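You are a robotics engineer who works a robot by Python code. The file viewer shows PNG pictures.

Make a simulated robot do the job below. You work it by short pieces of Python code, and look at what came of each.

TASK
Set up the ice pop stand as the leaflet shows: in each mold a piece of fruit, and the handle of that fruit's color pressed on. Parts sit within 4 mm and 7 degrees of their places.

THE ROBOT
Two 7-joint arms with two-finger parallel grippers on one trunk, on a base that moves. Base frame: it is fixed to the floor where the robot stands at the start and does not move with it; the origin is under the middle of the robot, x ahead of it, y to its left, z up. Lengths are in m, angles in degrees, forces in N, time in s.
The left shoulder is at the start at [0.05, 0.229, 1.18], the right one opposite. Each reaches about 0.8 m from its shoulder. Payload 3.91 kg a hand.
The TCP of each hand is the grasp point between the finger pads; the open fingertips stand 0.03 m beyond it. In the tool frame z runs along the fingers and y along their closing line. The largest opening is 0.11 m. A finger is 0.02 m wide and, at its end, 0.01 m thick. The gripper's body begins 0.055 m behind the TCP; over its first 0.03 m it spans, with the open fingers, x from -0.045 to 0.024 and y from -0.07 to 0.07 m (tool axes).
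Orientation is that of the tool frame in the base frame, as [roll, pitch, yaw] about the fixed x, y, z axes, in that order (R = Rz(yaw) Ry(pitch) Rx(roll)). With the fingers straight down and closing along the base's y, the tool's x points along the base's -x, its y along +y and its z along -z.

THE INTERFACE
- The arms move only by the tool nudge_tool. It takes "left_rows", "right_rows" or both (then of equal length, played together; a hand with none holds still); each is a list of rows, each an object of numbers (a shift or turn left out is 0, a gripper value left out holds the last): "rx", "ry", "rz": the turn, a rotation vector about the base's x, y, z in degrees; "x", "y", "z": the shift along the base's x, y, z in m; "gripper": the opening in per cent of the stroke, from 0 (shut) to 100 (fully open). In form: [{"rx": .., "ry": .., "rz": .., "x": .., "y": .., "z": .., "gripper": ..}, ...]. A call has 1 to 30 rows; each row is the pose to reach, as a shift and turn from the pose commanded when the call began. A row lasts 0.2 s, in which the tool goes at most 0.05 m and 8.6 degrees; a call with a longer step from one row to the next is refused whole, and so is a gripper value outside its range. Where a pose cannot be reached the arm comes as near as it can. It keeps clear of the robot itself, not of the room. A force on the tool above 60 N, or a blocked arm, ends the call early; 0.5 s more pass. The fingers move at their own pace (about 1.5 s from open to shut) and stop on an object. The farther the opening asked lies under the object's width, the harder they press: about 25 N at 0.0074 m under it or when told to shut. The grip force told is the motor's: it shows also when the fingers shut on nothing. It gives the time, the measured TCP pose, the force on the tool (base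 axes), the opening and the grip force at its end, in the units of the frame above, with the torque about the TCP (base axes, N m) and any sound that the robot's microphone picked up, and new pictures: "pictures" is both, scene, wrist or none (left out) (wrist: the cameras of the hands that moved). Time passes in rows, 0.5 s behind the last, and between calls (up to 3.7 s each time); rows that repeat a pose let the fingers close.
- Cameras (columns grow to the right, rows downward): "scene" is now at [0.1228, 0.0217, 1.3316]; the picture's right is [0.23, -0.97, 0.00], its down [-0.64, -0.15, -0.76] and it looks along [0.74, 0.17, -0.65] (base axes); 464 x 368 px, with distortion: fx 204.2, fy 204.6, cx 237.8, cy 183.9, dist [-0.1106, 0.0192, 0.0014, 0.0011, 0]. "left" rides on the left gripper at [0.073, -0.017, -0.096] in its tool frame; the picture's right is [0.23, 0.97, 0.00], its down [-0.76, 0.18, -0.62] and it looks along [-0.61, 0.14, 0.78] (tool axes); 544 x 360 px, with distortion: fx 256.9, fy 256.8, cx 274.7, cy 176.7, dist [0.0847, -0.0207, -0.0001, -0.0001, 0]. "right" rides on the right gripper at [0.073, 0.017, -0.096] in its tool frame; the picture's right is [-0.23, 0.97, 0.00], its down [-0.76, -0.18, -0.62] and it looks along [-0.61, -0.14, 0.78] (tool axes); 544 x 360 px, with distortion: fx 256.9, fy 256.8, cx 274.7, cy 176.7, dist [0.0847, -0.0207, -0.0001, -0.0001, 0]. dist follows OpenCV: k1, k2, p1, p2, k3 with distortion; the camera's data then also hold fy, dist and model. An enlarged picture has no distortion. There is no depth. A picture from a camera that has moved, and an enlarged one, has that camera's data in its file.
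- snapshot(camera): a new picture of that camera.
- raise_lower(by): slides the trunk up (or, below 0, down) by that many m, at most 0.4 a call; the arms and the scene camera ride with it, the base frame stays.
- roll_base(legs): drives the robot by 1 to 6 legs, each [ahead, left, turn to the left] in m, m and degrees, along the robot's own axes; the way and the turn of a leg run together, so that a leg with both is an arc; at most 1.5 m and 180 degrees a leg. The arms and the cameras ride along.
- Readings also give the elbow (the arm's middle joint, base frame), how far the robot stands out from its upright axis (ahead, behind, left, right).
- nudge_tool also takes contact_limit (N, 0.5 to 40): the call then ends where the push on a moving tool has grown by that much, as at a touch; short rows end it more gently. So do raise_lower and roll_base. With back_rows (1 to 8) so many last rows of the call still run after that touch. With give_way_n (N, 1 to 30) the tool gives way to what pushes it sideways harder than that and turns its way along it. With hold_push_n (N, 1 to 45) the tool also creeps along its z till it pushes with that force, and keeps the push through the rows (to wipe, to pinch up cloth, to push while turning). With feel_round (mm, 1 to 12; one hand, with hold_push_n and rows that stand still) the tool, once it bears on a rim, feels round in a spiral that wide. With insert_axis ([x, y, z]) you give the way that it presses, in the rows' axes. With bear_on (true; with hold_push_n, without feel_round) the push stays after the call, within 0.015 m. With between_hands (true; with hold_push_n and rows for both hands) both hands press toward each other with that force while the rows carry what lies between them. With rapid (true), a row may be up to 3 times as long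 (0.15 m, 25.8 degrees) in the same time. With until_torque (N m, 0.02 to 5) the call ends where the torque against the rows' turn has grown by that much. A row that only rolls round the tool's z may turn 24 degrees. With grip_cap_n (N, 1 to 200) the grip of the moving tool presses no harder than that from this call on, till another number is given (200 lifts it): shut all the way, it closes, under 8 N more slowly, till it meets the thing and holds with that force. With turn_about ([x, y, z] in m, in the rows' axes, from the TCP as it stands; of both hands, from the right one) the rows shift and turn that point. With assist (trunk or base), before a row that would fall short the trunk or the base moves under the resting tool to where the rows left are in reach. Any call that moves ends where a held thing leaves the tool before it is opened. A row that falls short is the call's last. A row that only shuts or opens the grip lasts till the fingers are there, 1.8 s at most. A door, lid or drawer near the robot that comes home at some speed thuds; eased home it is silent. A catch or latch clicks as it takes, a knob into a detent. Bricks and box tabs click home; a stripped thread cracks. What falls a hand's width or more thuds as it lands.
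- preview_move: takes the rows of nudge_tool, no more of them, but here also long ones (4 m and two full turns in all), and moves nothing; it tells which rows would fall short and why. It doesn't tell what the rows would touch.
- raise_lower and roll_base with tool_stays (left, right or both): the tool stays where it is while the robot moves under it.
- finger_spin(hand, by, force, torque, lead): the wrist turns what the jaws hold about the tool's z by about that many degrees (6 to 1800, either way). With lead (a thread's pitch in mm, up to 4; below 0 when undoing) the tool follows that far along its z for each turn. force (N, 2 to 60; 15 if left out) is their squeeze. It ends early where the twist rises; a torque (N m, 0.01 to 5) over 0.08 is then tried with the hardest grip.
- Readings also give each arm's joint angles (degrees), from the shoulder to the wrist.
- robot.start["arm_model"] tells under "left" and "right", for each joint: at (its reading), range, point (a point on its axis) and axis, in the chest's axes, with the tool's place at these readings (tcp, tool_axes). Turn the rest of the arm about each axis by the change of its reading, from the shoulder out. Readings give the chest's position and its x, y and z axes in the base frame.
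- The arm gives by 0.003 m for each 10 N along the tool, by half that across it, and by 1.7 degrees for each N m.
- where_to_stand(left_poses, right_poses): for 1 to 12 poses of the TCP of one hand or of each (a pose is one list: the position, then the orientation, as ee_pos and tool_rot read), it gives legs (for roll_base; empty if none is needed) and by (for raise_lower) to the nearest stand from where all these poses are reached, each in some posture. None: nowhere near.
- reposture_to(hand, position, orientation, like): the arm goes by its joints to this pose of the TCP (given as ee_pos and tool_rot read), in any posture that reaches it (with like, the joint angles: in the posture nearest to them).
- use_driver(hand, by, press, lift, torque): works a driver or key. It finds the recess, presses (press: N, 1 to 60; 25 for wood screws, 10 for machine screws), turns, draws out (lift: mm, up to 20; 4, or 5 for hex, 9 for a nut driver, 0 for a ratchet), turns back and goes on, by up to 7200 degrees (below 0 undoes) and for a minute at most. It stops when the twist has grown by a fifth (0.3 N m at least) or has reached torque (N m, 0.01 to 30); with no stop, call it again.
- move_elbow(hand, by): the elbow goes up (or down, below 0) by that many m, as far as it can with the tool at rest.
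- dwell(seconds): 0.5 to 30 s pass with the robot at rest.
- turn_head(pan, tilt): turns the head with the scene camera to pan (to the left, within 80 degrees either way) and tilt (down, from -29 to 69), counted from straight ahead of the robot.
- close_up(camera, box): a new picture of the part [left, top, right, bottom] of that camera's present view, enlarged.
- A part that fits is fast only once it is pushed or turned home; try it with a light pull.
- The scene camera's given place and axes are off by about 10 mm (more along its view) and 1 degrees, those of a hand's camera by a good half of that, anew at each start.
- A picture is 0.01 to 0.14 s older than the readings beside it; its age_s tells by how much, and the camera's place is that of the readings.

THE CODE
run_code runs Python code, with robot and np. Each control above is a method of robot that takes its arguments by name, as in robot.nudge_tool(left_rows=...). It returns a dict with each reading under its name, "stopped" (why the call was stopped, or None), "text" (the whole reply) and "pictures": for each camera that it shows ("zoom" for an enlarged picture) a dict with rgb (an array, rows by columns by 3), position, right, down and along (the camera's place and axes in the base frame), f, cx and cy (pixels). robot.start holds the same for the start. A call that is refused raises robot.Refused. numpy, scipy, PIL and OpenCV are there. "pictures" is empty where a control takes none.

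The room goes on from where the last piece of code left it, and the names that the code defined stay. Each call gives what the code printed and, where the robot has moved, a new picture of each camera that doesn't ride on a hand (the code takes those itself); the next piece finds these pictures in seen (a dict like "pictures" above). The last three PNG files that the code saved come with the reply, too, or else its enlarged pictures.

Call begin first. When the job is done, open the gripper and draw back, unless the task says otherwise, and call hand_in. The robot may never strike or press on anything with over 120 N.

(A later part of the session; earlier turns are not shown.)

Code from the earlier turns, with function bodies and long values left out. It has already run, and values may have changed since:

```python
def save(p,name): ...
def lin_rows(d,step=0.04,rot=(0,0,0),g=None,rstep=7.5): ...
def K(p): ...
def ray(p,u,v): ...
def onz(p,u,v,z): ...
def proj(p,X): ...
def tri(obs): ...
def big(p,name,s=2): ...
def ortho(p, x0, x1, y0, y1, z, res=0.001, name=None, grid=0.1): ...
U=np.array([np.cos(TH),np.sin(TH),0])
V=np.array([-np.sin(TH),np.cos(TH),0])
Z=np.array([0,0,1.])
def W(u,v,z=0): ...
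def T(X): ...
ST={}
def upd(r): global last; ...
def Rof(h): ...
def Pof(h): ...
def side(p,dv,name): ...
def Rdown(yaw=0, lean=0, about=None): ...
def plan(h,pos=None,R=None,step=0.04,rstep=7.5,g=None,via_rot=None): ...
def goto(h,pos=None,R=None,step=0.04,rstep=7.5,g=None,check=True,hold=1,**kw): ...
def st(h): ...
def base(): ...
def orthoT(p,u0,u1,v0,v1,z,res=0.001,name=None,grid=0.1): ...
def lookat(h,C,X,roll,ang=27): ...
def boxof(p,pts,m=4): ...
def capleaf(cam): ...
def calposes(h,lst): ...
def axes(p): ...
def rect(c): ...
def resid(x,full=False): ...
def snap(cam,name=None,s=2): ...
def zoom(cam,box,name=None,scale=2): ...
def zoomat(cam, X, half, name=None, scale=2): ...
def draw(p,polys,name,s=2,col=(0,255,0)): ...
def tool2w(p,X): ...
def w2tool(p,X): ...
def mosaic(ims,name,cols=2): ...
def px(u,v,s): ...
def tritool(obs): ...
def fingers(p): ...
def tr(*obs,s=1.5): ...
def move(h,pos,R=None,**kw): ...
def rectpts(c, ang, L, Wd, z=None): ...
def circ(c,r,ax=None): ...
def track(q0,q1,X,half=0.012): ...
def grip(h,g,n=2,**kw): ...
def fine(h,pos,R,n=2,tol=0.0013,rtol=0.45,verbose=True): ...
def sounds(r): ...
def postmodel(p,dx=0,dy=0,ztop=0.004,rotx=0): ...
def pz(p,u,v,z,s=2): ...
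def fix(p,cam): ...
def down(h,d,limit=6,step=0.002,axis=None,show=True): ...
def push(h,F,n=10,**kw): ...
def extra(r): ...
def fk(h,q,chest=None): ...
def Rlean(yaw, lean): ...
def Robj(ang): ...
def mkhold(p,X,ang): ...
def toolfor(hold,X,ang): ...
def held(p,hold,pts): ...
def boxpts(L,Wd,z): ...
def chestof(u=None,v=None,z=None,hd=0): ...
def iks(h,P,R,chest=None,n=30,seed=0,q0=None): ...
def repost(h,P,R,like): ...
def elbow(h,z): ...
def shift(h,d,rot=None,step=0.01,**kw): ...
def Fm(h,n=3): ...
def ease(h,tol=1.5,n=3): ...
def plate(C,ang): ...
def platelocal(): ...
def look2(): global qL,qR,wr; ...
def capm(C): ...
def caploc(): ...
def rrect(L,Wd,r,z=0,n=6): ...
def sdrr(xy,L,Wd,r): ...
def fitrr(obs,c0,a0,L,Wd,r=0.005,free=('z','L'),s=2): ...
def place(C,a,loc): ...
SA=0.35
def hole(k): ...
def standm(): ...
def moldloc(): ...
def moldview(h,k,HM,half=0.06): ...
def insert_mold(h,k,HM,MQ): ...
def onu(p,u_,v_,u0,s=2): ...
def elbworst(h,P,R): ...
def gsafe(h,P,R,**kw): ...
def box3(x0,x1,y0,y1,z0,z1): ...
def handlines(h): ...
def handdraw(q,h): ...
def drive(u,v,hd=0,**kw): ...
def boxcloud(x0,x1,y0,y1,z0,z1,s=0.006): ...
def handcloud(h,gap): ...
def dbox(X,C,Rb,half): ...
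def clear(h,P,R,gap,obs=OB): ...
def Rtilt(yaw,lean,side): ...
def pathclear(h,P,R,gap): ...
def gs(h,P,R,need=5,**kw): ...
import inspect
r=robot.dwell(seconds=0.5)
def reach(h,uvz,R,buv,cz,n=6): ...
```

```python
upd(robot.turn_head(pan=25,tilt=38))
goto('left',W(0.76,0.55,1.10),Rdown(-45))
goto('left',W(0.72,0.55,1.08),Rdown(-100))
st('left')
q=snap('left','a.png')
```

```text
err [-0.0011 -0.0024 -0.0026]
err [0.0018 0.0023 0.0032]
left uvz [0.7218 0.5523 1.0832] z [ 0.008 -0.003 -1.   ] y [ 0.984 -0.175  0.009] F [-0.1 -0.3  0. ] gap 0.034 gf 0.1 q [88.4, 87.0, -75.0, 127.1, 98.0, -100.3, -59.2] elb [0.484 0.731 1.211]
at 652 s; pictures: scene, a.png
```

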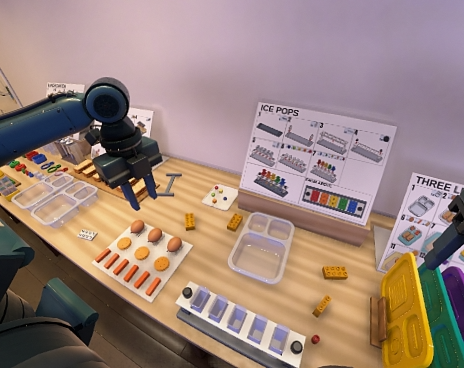

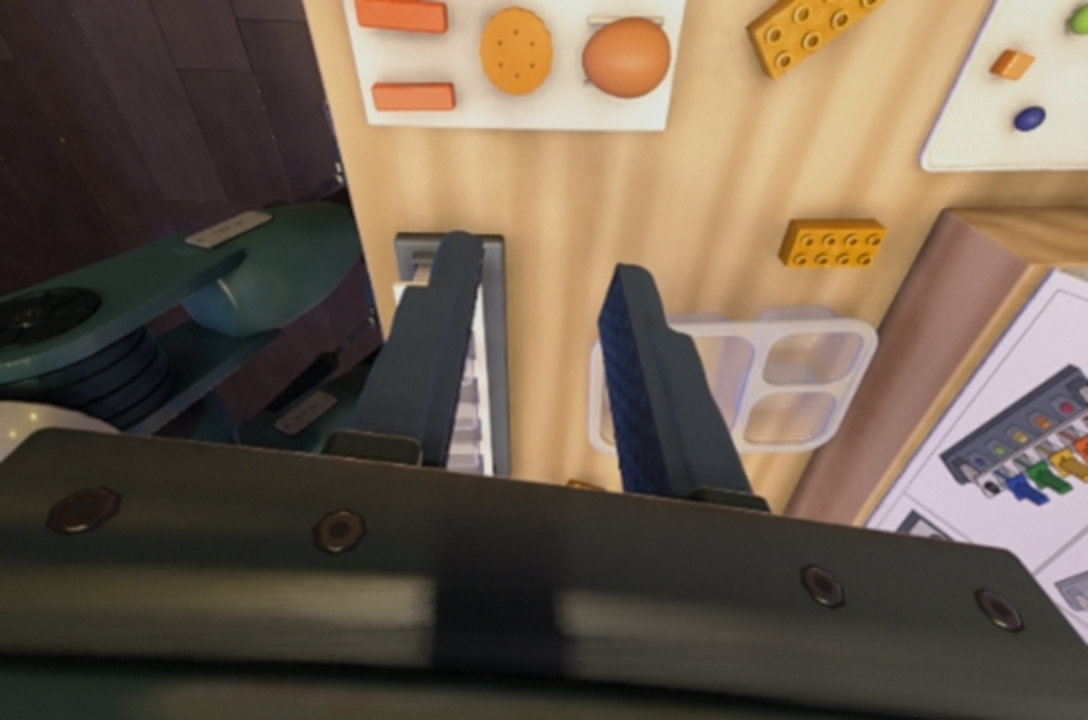

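```python
goto('left',W(0.80,0.56,1.10),Rdown(-45))
goto('left',W(0.82,0.57,1.10),Rdown(0))
drive(0.44,0.19,0)
upd(robot.raise_lower(by=-0.07)); base()
goto('left',W(0.99,0.58,0.95),Rlean(0,15))
st('left');st('right')
qa=snap('left','a.png')
```

```text
base uv [0.4345 0.1931] hd -0.2 chest z 1.2186 out [0.468, 0.295, 0.582, 0.518]
base uv [0.4347 0.193 ] hd -0.2 chest z 1.1486 out [0.469, 0.295, 0.582, 0.518]
err [0.0015 0.0023 0.0018]
left uvz [0.9915 0.5823 0.9518] z [ 0.255  0.003 -0.967] y [-0.001  1.     0.003] F [-0.3 -0.3  0.4] gap 0.034 gf 0.1 q [78.4, 59.3, -75.4, 82.5, 77.9, -80.2, 22.5] elb [0.659 0.676 1.118]
right uvz [0.7986 0.0095 1.0704] z [-0. -0. -1.] y [ 0.005  1.    -0.   ] F [-0.1  0.   0.4] gap 0.0621 gf 0.1 q [100.2, 50.2, -79.0, 121.0, 105.6, -102.6, 73.4] elb [ 0.695 -0.266  1.187]
at 659 s; pictures: scene, a.png
```

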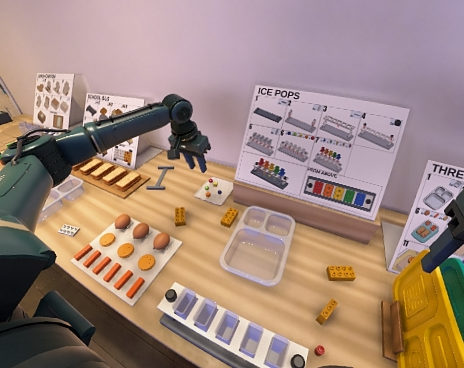

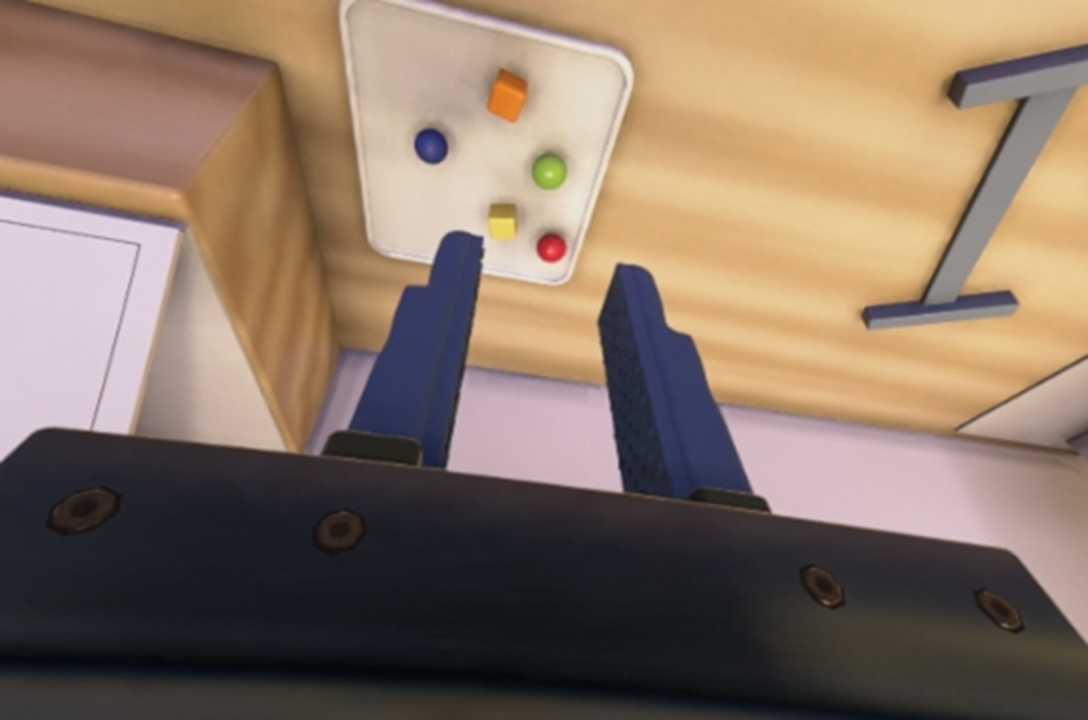

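```python
za=zoomat('left',W(1.06,0.575,0.812),60/1000*1.2,'a.png')
goto('left',W(1.00,0.65,0.90),Rlean(-15,15))
zb=zoomat('left',W(1.06,0.575,0.812),0.072,'b.png')
goto('left',W(1.02,0.575,0.885),Rlean(0,15))
zc=zoomat('left',W(1.06,0.575,0.812),0.072,'c.png')
st('left')
```

```text
err [-0.0025 -0.0005 -0.0019]
err [-0.0005 -0.0001 -0.0037]
left uvz [1.0195 0.5749 0.8813] z [ 0.257  0.006 -0.966] y [-0.005  1.     0.005] F [ 0.9  0.2 -0.4] gap 0.034 gf 0.1 q [72.1, 52.1, -76.9, 72.1, 74.5, -71.6, 20.4] elb [0.681 0.651 1.093]
at 662 s; pictures: scene, a.png, b.png, c.png
```

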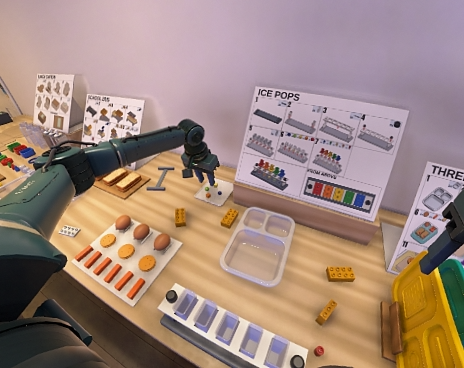

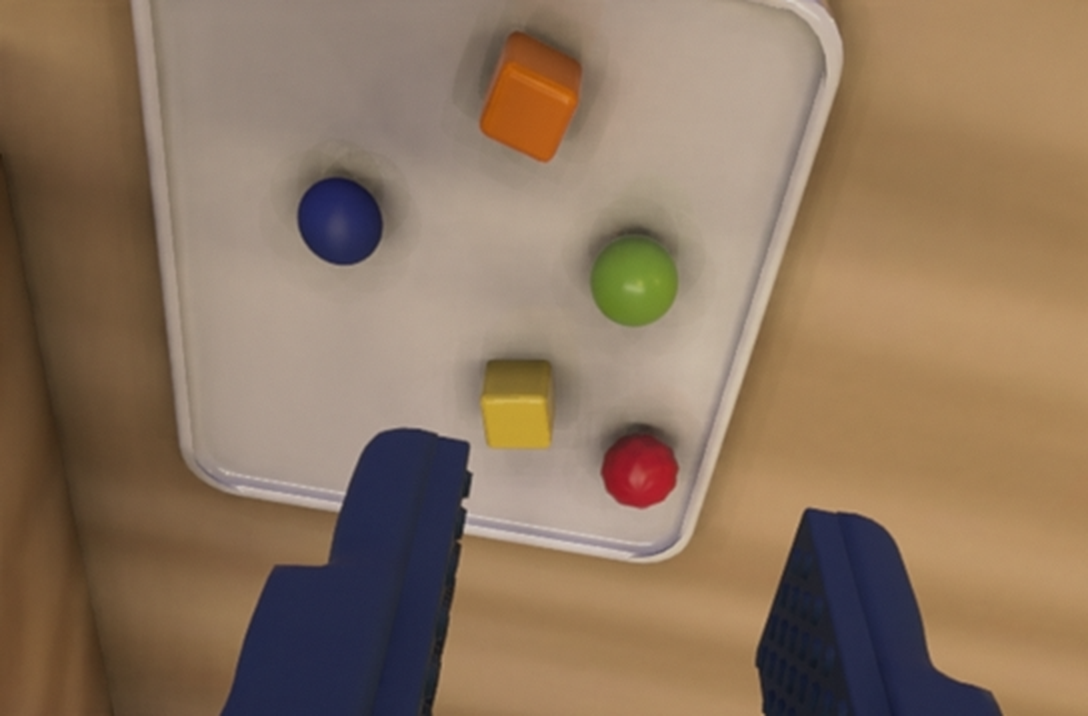

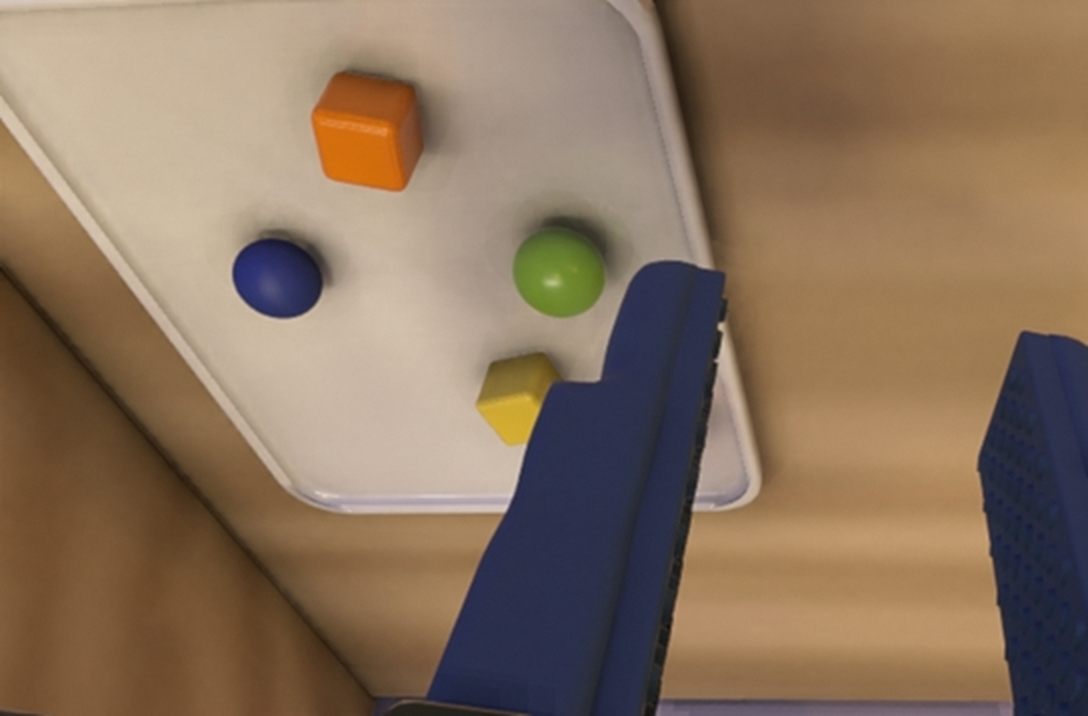

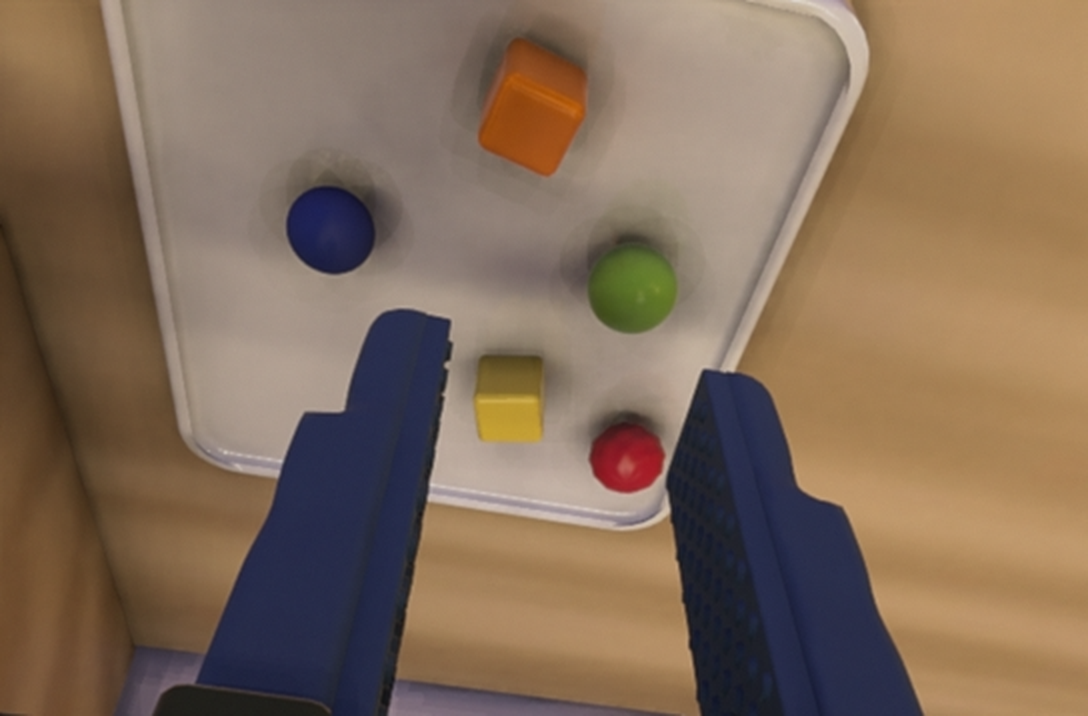

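```python
def T3(*o): 
    r=tr(*o,s=2); return r
print('blue',T3((za,340,221),(zb,277,278),(zc,331,230)))
print('green',T3((za,634,281),(zb,559,271),(zc,632,289)))
print('red',T3((za,640,471),(zc,627,457)))
print('orange top corners')
for a,b,c in [((503,63),(311,113),(501,72)),((579,92),(399,125),(586,107)),((548,163),(403,192),(550,178)),((479,130),(326,180),(477,142))]:
    print(T3((za,*a),(zb,*b),(zc,*c)))
print('yellow')
for a,c in [((481,397),(474,396)),((552,398),(543,397)),((551,449),(542,443)),((489,448),(480,441))]:
    print(T3((za,*a),(zc,*c)), np.round(T(pz(zc,*c,0.817)),4))
print('tray')
for a,b,c in [((200,480),(310,503),(205,455)),((672,552),(750,502),(655,520))]:
    print(T3((za,*a),(zb,*b),(zc,*c)))
print(zc['f'])
```

```text
[1.039  0.5339 0.8133] [0.6, 0.8, 0.7]
blue [0.9639 0.6599 0.8133]
[1.038  0.5876 0.8138] [0.7, 1.0, 0.8]
green [0.9561 0.713  0.8138]
[1.085  0.5991 0.8115] [0.6, 0.6]
red [1.0014 0.7303 0.8115]
orange top corners
[1.0026 0.5586 0.8172] [0.9, 0.5, 0.8]
[0.9247 0.6798 0.8172]
[1.005  0.5715 0.8168] [0.6, 0.2, 0.7]
[0.9254 0.693  0.8168]
[1.0164 0.5685 0.8189] [0.6, 0.7, 0.7]
[0.9372 0.6914 0.8189]
[1.0136 0.5565 0.8187] [0.6, 0.3, 0.6]
[0.9359 0.6791 0.8187]
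yellow
[1.0678 0.5633 0.8187] [0.6, 0.6]
[0.9888 0.6927 0.8187] [1.0698 0.5628 0.817 ]
[1.0665 0.577  0.8166] [0.8, 0.8]
[0.9858 0.7061 0.8166] [1.0666 0.5763 0.817 ]
[1.0769 0.5789 0.8194] [0.6, 0.6]
[0.9959 0.7093 0.8194] [1.0799 0.5787 0.817 ]
[1.0799 0.5664 0.8192] [0.7, 0.7]
[1.0004 0.6973 0.8192] [1.0826 0.5658 0.817 ]
tray
[1.1121 0.5052 0.809 ] [1.1, 1.2, 0.1]
[1.0401 0.6406 0.809 ]
[1.1081 0.6119 0.8098] [0.3, 0.2, 0.4]
[1.0227 0.7459 0.8098]
488.6
at 662 s; pictures: none, as the robot has not moved
```

```python
for pt in [(700,480),(716,440),(690,470),(742,330),(725,330),(600,545),(600,558)]:
    print(pt,np.round(T(pz(za,*pt,0.8095)),4))
for nm,p_,c,d in [('blue',zc,(1.039,0.5339,0.813),87),('green',zc,(1.038,0.5876,0.813),87),('red',zc,(1.085,0.599,0.812),71),('red',za,(1.085,0.599,0.812),75),('green',za,(1.038,0.5876,0.813),87)]:
    X=W(*c); dist=np.dot(X-p_['position'],p_['along']); print(nm,d/2/p_['f']*dist)
o=np.array([[1.0026,0.5586],[1.005,0.5715],[1.0164,0.5685],[1.0136,0.5565]])
cs=[T(pz(zc,*c,0.818))[:2] for c in [(501,72),(586,107),(550,178),(477,142)]]
cs=np.array(cs);print(cs,cs.mean(0))
e=(cs[1]-cs[0])+(cs[2]-cs[3]); e2=(cs[3]-cs[0])+(cs[2]-cs[1])
print(np.degrees(np.arctan2(e[1],e[0]))-90,np.degrees(np.arctan2(e2[1],e2[0])))
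cs=np.array([T(pz(zc,*c,0.818))[:2] for c in [(474,396),(543,397),(542,443),(480,441)]]);print(cs,cs.mean(0))
e=(cs[1]-cs[0])+(cs[2]-cs[3]); e2=(cs[3]-cs[0])+(cs[2]-cs[1])
print(np.degrees(np.arctan2(e[1],e[0]))-90,np.degrees(np.arctan2(e2[1],e2[0])))
print(Rlean(-13,10).apply([[0,0,1],[0,1,0]])@np.array([U,V,Z]).T)
print(Rtilt(-90,0,10).apply([[0,0,1],[0,1,0]])@np.array([U,V,Z]).T)
```

```text
(700, 480) [1.0856 0.6131 0.8095]
(716, 440) [1.074  0.6135 0.8095]
(690, 470) [1.0834 0.6103 0.8095]
(742, 330) [1.0466 0.6113 0.8095]
(725, 330) [1.0474 0.6081 0.8095]
(600, 545) [1.1104 0.5957 0.8095]
(600, 558) [1.1145 0.5965 0.8095]
blue 0.015105863108250649
green 0.015753311384653208
red 0.015707289603843648
red 0.016103625019601275
green 0.01606466423681676
[[1.0026 0.5579]
 [1.0049 0.571 ]
 [1.0177 0.5681]
 [1.0144 0.5559]] [1.0099 0.5632]
-12.588999442824871 -11.117318124721002
[[1.0688 0.5628]
 [1.0656 0.5762]
 [1.0788 0.5785]
 [1.0815 0.5658]] [1.0737 0.5708]
12.705677427411942 11.568343306338162
[[ 0.1692 -0.0391 -0.9848]
 [ 0.225   0.9744  0.    ]]
[[ 0.1736  0.     -0.9848]
 [ 0.9848  0.      0.1736]]
at 662 s; pictures: none, as the robot has not moved
```

```python
FR={'orange':np.array([1.0099,0.5632,0.8115]),'yellow':np.array([1.0737,0.5708,0.8115]),'blue':np.array([1.039,0.5339,0.813]),'green':np.array([1.038,0.5876,0.813]),'red':np.array([1.085,0.599,0.813])}
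def cubem(X,ang,s=0.013):
    c,s_=np.cos(np.radians(ang)),np.sin(np.radians(ang))
    a=c*U+s_*V; b=-s_*U+c*V
    out=[]
    for dz in (-1,1):
        out.append(np.array([X+s/2*(i*a+j*b+dz*Z) for i,j in [(-1,-1),(1,-1),(1,1),(-1,1),(-1,-1)]]))
    return out
grip('left',22)
R=Rdown(-12)
Xo=W(*FR['orange'])
P=Xo+np.array([0,0,1.])*(0.027-0.0035)
move('left',P+np.array([0,0,0.022]),R)
st('left')
q=zoomat('left',Xo+np.array([0,0,0.01]),0.045)
draw(q,cubem(Xo,-12),'a.png')
print(w2tool(q,Xo))
```

```text
gap 0.0239 gf 0.1 F [-0.6 -0.5 -0.4]
left uvz [1.0096 0.5638 0.8567] z [ 0.009 -0.    -1.   ] y [0.208 0.978 0.002] F [ 0.  -0.5 -0.7] gap 0.0239 gf 0.0 q [74.7, 43.6, -81.9, 58.5, 81.8, -81.7, 2.6] elb [0.717 0.621 1.09 ]
[ 0.0009 -0.0007  0.0457]
at 665 s; pictures: scene, a.png
```

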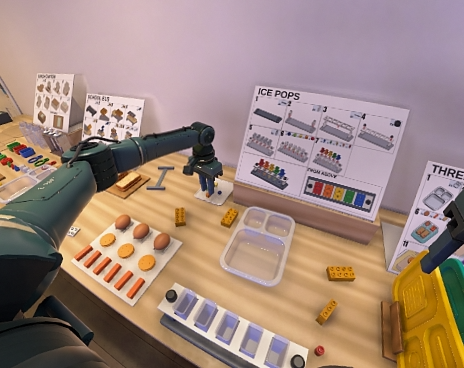

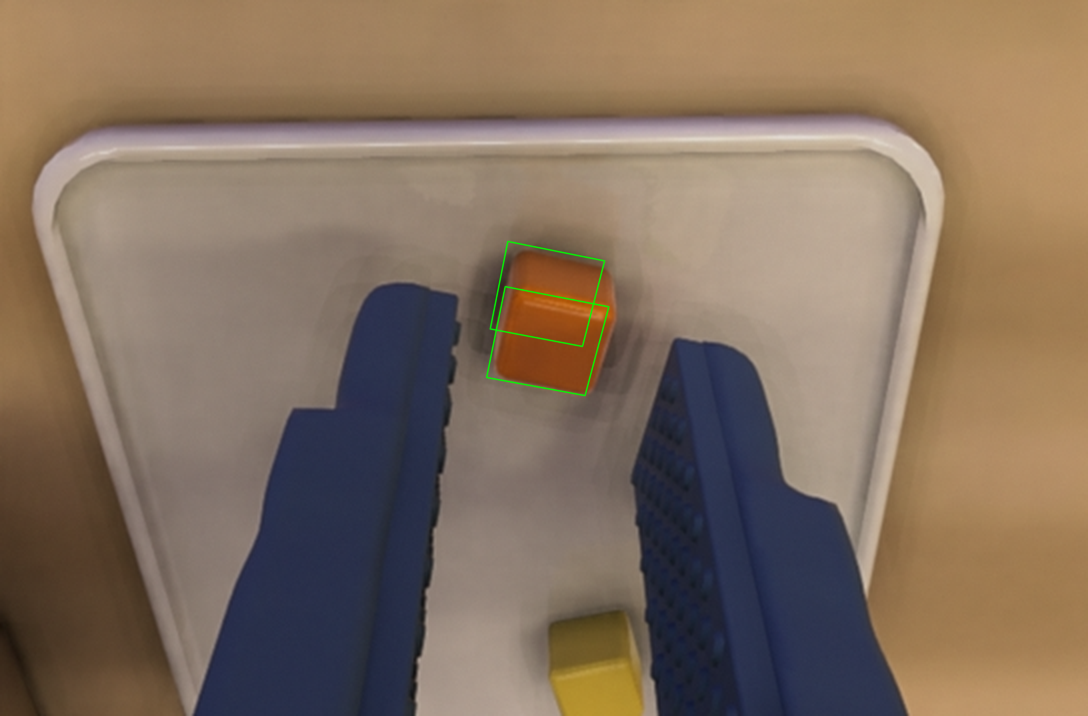

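```python
down('left',0.0215,limit=3)
st('left')
q=zoomat('left',Xo+np.array([0,0,0.005]),0.04)
draw(q,cubem(Xo,-12),'a.png'); print(w2tool(q,Xo))
grip('left',0,grip_cap_n=8)
shift('left',np.array([0,0,0.04]))
st('left')
q=zoomat('left',tool2w(q,np.array([0,0,0.023]))+np.array([0,0,0.04]),0.04,'b.png')
```

```text
down: None [1.01   0.5627 0.8365] F [ 0.4 -0.2 -0.3] M [0.02 0.01 0.01] []
left uvz [1.01   0.5627 0.8365] z [ 0.007 -0.001 -1.   ] y [0.21  0.978 0.   ] F [ 0.4 -0.2 -0.3] gap 0.0239 gf 0.1 q [72.7, 42.7, -81.8, 57.0, 81.3, -79.6, 2.1] elb [0.715 0.614 1.084]
[0.0007 0.0009 0.0259]
gap 0.0128 gf 7.3 F [ 0.1  0.4 -0.4]
left uvz [1.0099 0.563  0.8762] z [ 0.007 -0.001 -1.   ] y [ 0.208  0.978 -0.   ] F [ 0.4 -0.5  0.3] gap 0.0128 gf 7.0 q [76.1, 44.2, -80.4, 59.8, 81.4, -84.4, 3.1] elb [0.716 0.625 1.097]
at 670 s; pictures: scene, a.png, b.png
```

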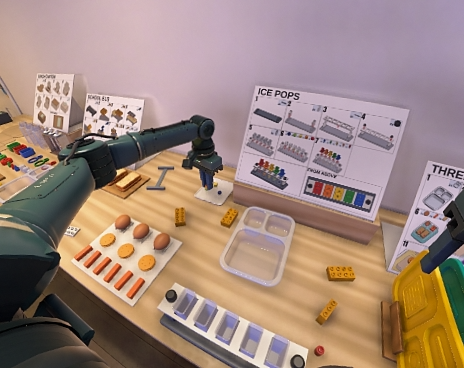

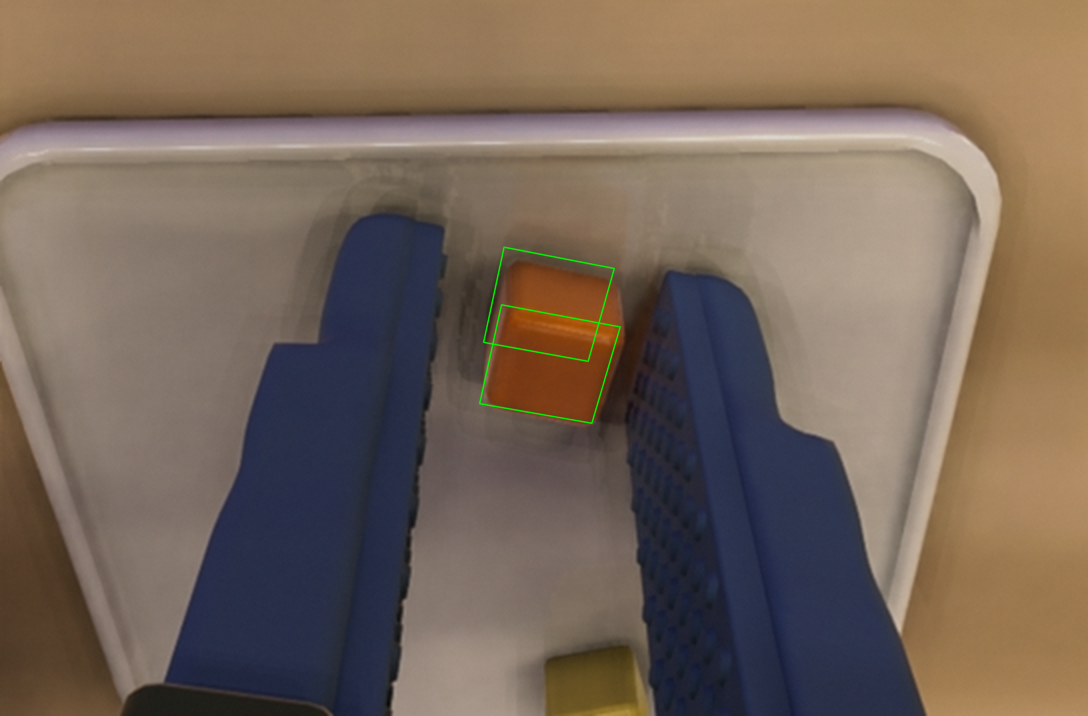

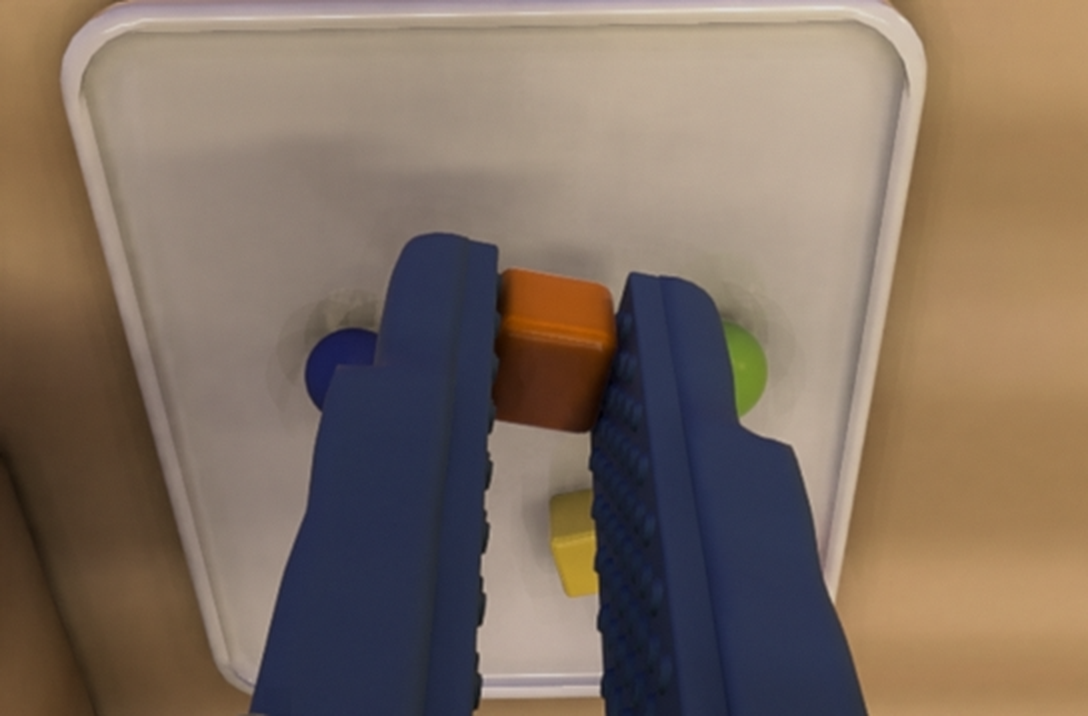

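```python
def to_stand(k,z=0.965):
    p=T(Pof('left'))
    goto('left',W(p[0]-0.03,max(p[1],0.57),0.96),Rof('left'))
    goto('left',W(0.85,0.50,1.0),Rdown(-50))
    upd(robot.raise_lower(by=1.20-ST['chest position'][2]))
    drive(0.27,0.19,0)
    X=hole(k).copy(); X[2]=z+0.04
    goto('left',X,Rdown(-90+SA))
    X[2]=z
    move('left',X,Rdown(-90+SA))
    st('left')
print([k for k in ST.keys()])
to_stand(2)
def rimm(k,z=0.901,L=0.046,Wd=0.028):
    return place(hole(k)*np.array([1,1,0])+np.array([0,0,z]),SA,moldloc()[0])
q=zoomat('left',hole(2)+np.array([0,0,0.03]),0.06)
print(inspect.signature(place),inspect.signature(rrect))
draw(q,[rimm(k) for k in range(1,6)],'a.png')
```

```text
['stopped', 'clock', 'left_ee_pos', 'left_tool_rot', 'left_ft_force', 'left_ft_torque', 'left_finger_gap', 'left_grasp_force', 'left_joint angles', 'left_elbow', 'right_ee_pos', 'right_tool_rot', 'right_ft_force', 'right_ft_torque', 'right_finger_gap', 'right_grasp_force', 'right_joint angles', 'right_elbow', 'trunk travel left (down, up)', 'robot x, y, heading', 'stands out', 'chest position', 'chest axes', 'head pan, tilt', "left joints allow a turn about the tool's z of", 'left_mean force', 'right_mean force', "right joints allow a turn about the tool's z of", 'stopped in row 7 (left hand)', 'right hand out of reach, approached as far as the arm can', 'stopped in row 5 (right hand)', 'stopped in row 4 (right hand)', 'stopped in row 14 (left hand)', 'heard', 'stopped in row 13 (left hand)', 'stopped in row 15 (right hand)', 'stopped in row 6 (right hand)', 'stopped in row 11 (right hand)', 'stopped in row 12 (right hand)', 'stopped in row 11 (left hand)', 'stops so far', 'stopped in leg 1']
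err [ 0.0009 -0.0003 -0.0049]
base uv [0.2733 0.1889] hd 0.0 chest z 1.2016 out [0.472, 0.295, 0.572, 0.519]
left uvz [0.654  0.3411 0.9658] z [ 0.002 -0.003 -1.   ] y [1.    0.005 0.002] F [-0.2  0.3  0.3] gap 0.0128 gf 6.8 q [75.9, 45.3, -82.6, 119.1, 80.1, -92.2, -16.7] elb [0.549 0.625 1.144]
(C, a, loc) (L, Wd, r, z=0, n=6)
at 680 s; pictures: scene, a.png
```

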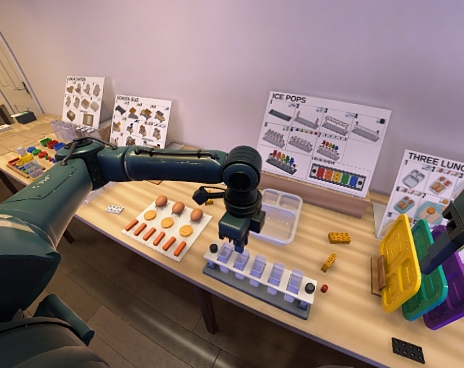

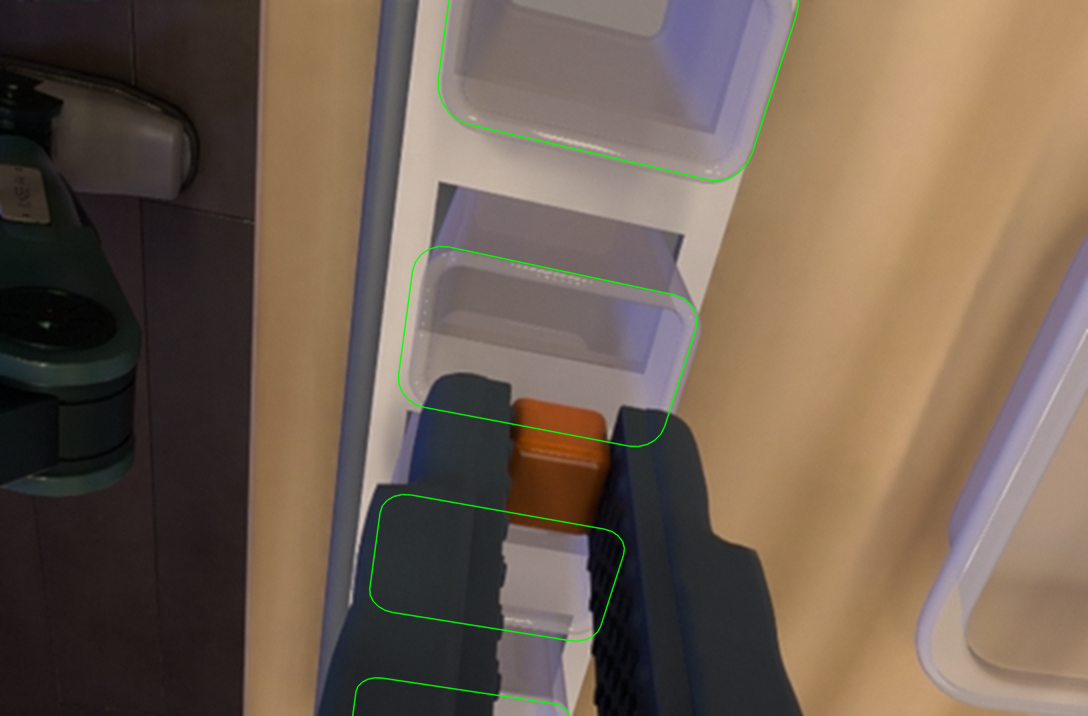

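```python
def rimin(k,z=0.901):
    c=hole(k)*np.array([1,1,0])+np.array([0,0,z])
    return place(c,SA,moldloc()[0]*np.array([42/46,24/28,1]))
def rimview(k,name):
    q=zoomat('left',hole(k)+np.array([0,0,0.03]),0.035)
    draw(q,[rimm(k),rimin(k)],name)
    d=T(hole(k))-T(tool2w(q,np.array([0,0,0.027])))
    print('rim centre - tip',np.round(d[:2],4),'tip z',round(tool2w(q,np.array([0,0,0.027]))[2],4))
    return q,d
X=hole(2).copy(); X[2]=0.931
move('left',X,Rdown(-90+SA))
q,d=rimview(2,'a.png')
```

```text
rim centre - tip [0.0009 0.0016] tip z 0.9043
at 681 s; pictures: scene, a.png
```

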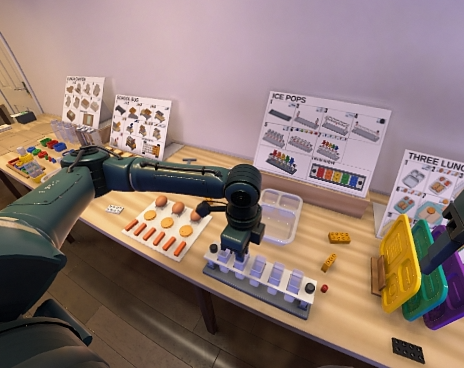

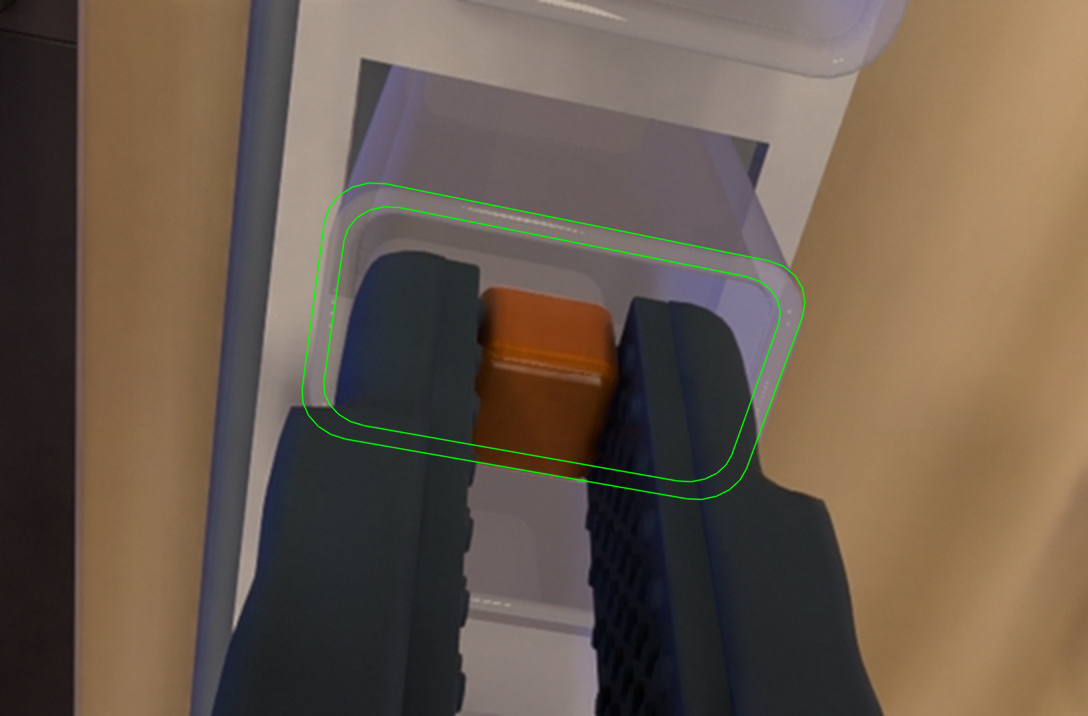

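```python
shift('left',0.0007*U+0.0012*V)
down('left',0.011,limit=2)
q,d=rimview(2,'a.png')
st('left')
```

```text
down: None [0.6572 0.341  0.9184] F [ 0.4 -1.1 -0.4] M [0.01 0.04 0.  ] []
rim centre - tip [-0.003  -0.0011] tip z 0.8919
left uvz [0.6572 0.341  0.9184] z [ 0.002 -0.005 -1.   ] y [1.    0.005 0.002] F [ 0.4 -1.1 -0.4] gap 0.0128 gf 6.7 q [70.9, 44.5, -85.7, 116.3, 73.8, -87.6, -18.0] elb [0.545 0.622 1.123]
at 683 s; pictures: scene, a.png
```

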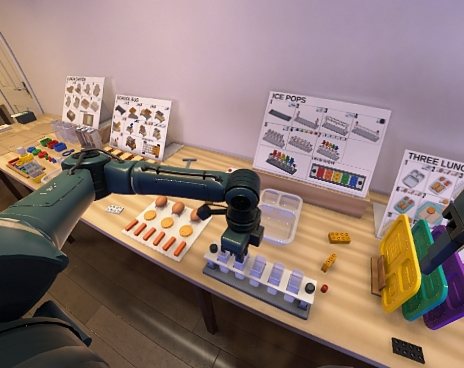

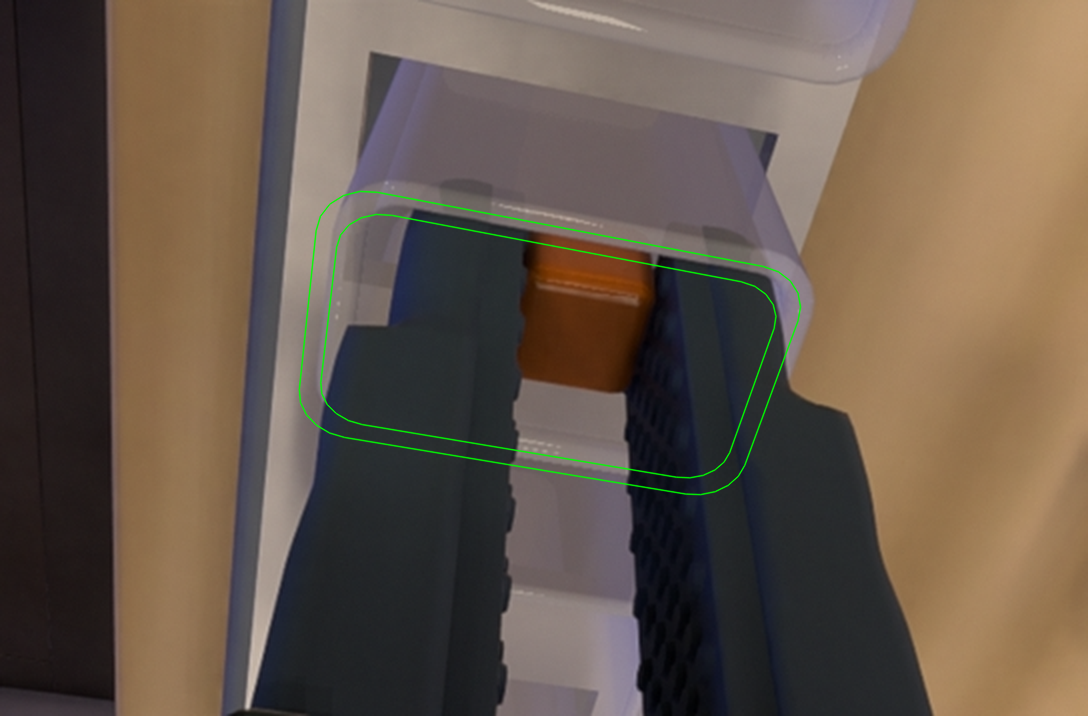

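```python
shift('left',-0.002*U-0.0005*V)
q,d=rimview(2,'a.png')
if abs(d[0])<0.002:
    grip('left',15); extra
    print(ST.get('heard'))
    q,d=rimview(2,'b.png')
    shift('left',np.array([0,0,0.04]))
    q=zoomat('left',hole(2),0.06,'c.png')
st('left')
```

```text
rim centre - tip [ 0.0005 -0.0014] tip z 0.893
gap 0.0157 gf 0.1 F [-0.  -0.1  0.7]
snap
rim centre - tip [ 0.0016 -0.0021] tip z 0.8911
left uvz [0.6558 0.3384 0.9588] z [-0.002  0.003 -1.   ] y [ 1.     0.005 -0.002] F [ 0.1 -0.5  0.1] gap 0.0157 gf 0.0 q [75.3, 44.3, -83.7, 118.1, 79.0, -91.6, -16.5] elb [0.551 0.618 1.145]
at 685 s; pictures: scene, a.png, b.png, c.png
```

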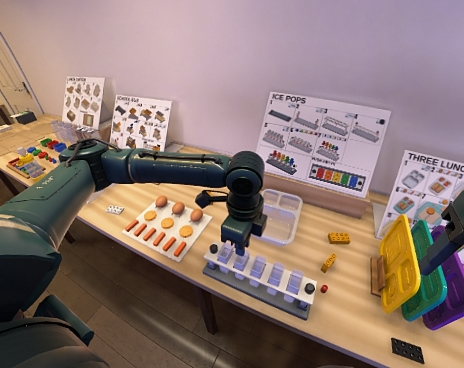

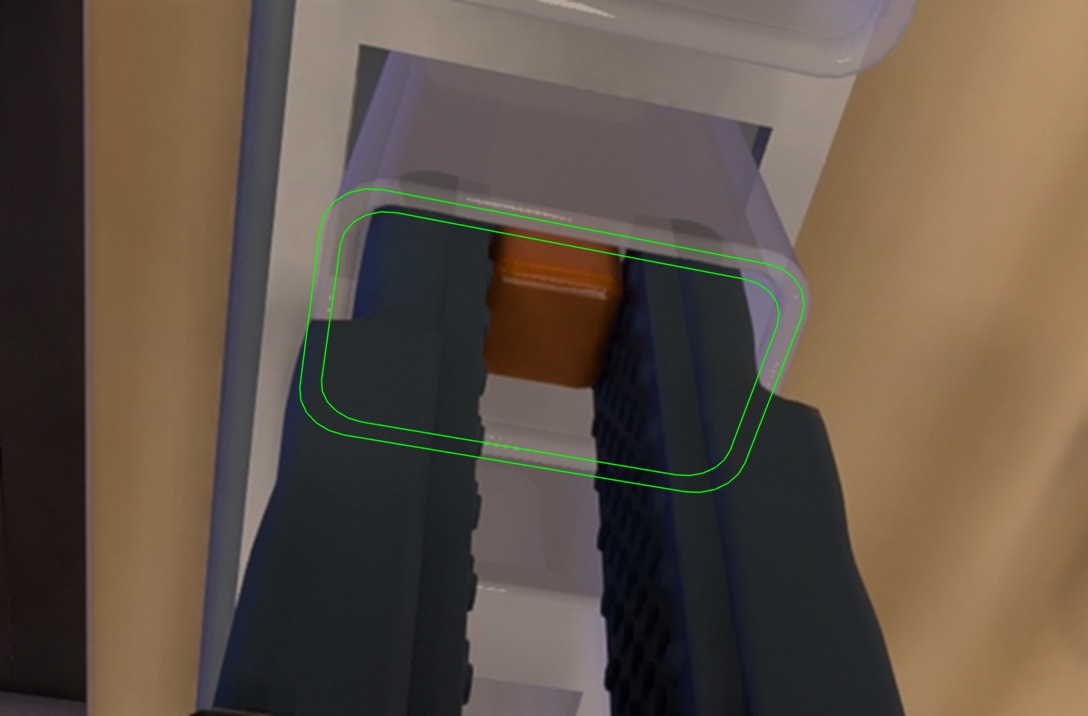

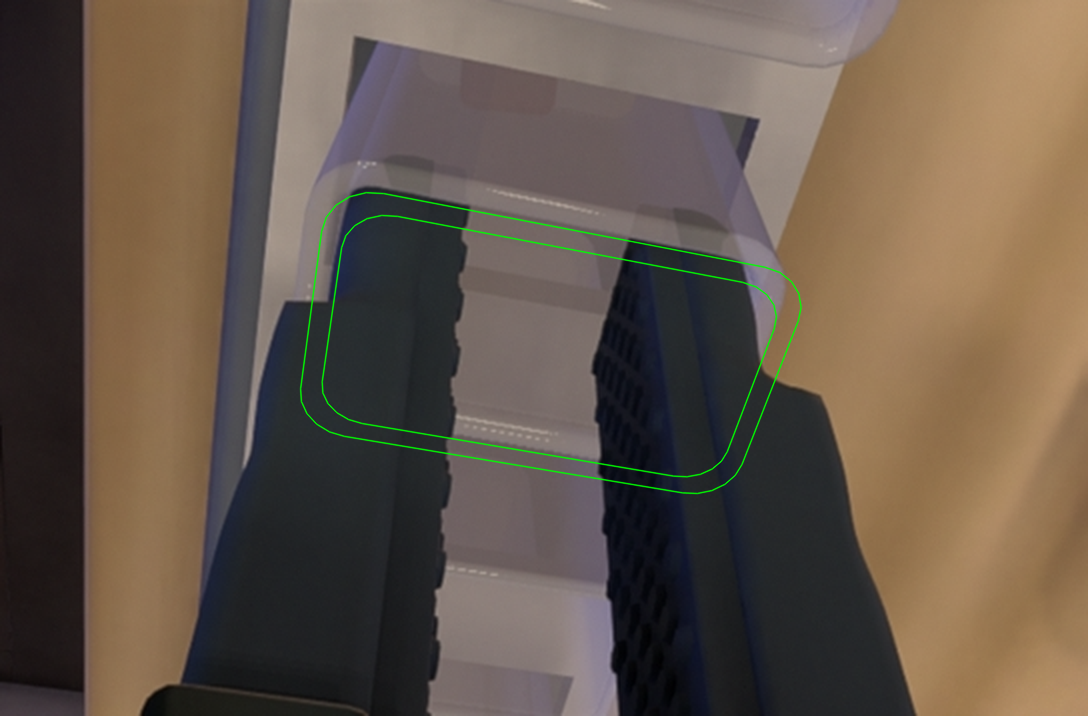

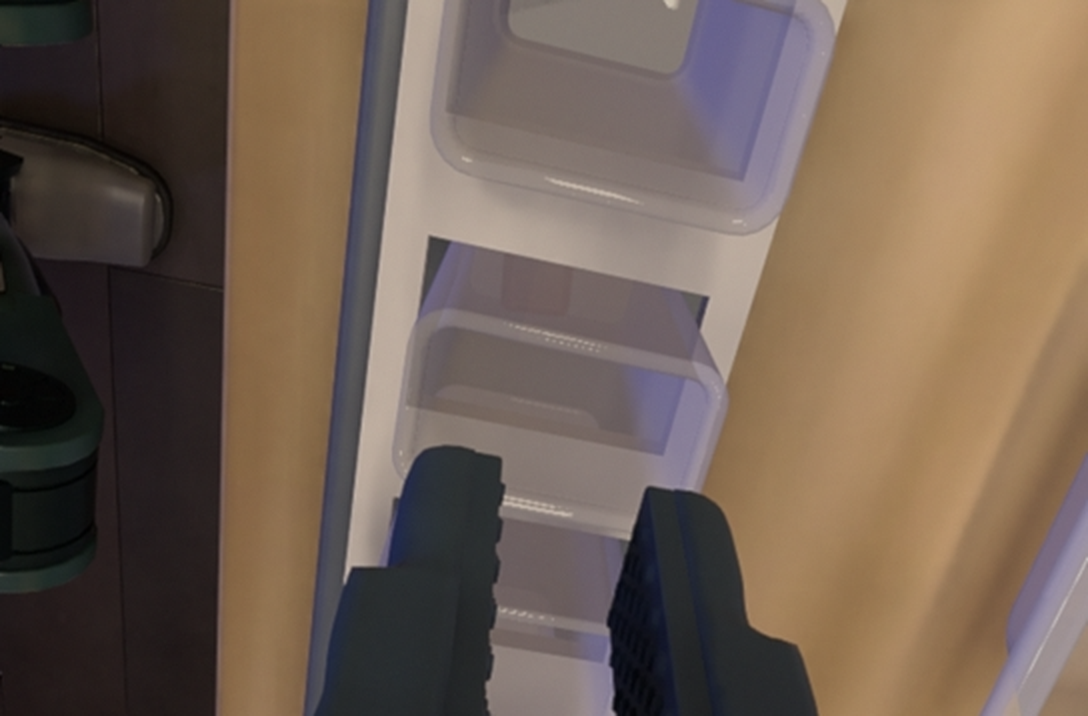

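```python
ST.pop('heard',None)
def lookin(k,name):
    X=hole(k)-0.068*V+0.015*U; X[2]=0.975
    goto('left',X,Rdown(-90+SA))
    return zoomat('left',hole(k)-np.array([0,0,0.01]),0.05,name)
q=lookin(2,'a.png')
```

```text
at 686 s; pictures: scene, a.png
```

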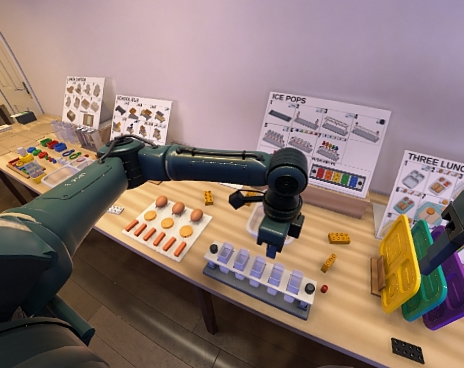

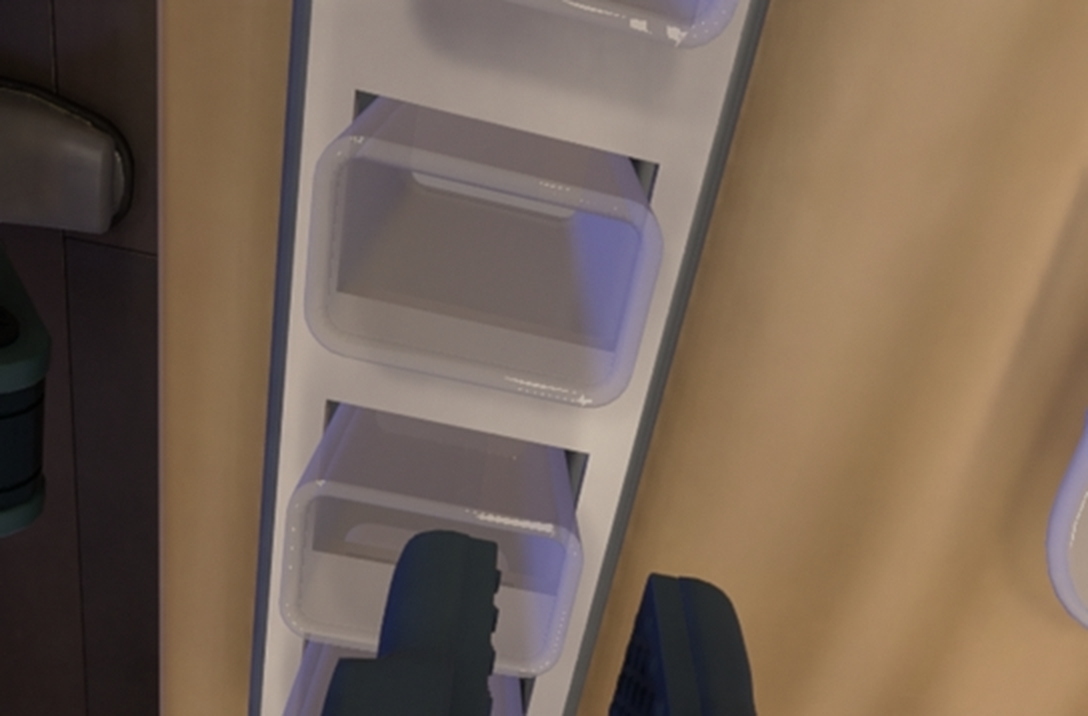

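```python
def lookin(k,name,h='left',zc=1.10,half=0.05):
    R=Rlean(-90+SA,-18) if h=='left' else Rlean(90+SA,-18)
    cam=hole(k).copy(); cam[2]=zc
    P=cam-R.apply([0.073,-0.017 if h=='left' else 0.017,-0.096])
    print(np.round(T(P),3))
    goto(h,P,R)
    return zoomat(h,hole(k)-np.array([0,0,0.01]),half,name)
print(Rlean(-90,-18).apply([0,0,1])@np.array([U,V,Z]).T)
q=lookin(2,'a.png')
```

```text
[ 0.      0.309  -0.9511]
[0.672 0.3   0.986]
err [ 0.001   0.0037 -0.0006]
at 687 s; pictures: scene, a.png
```

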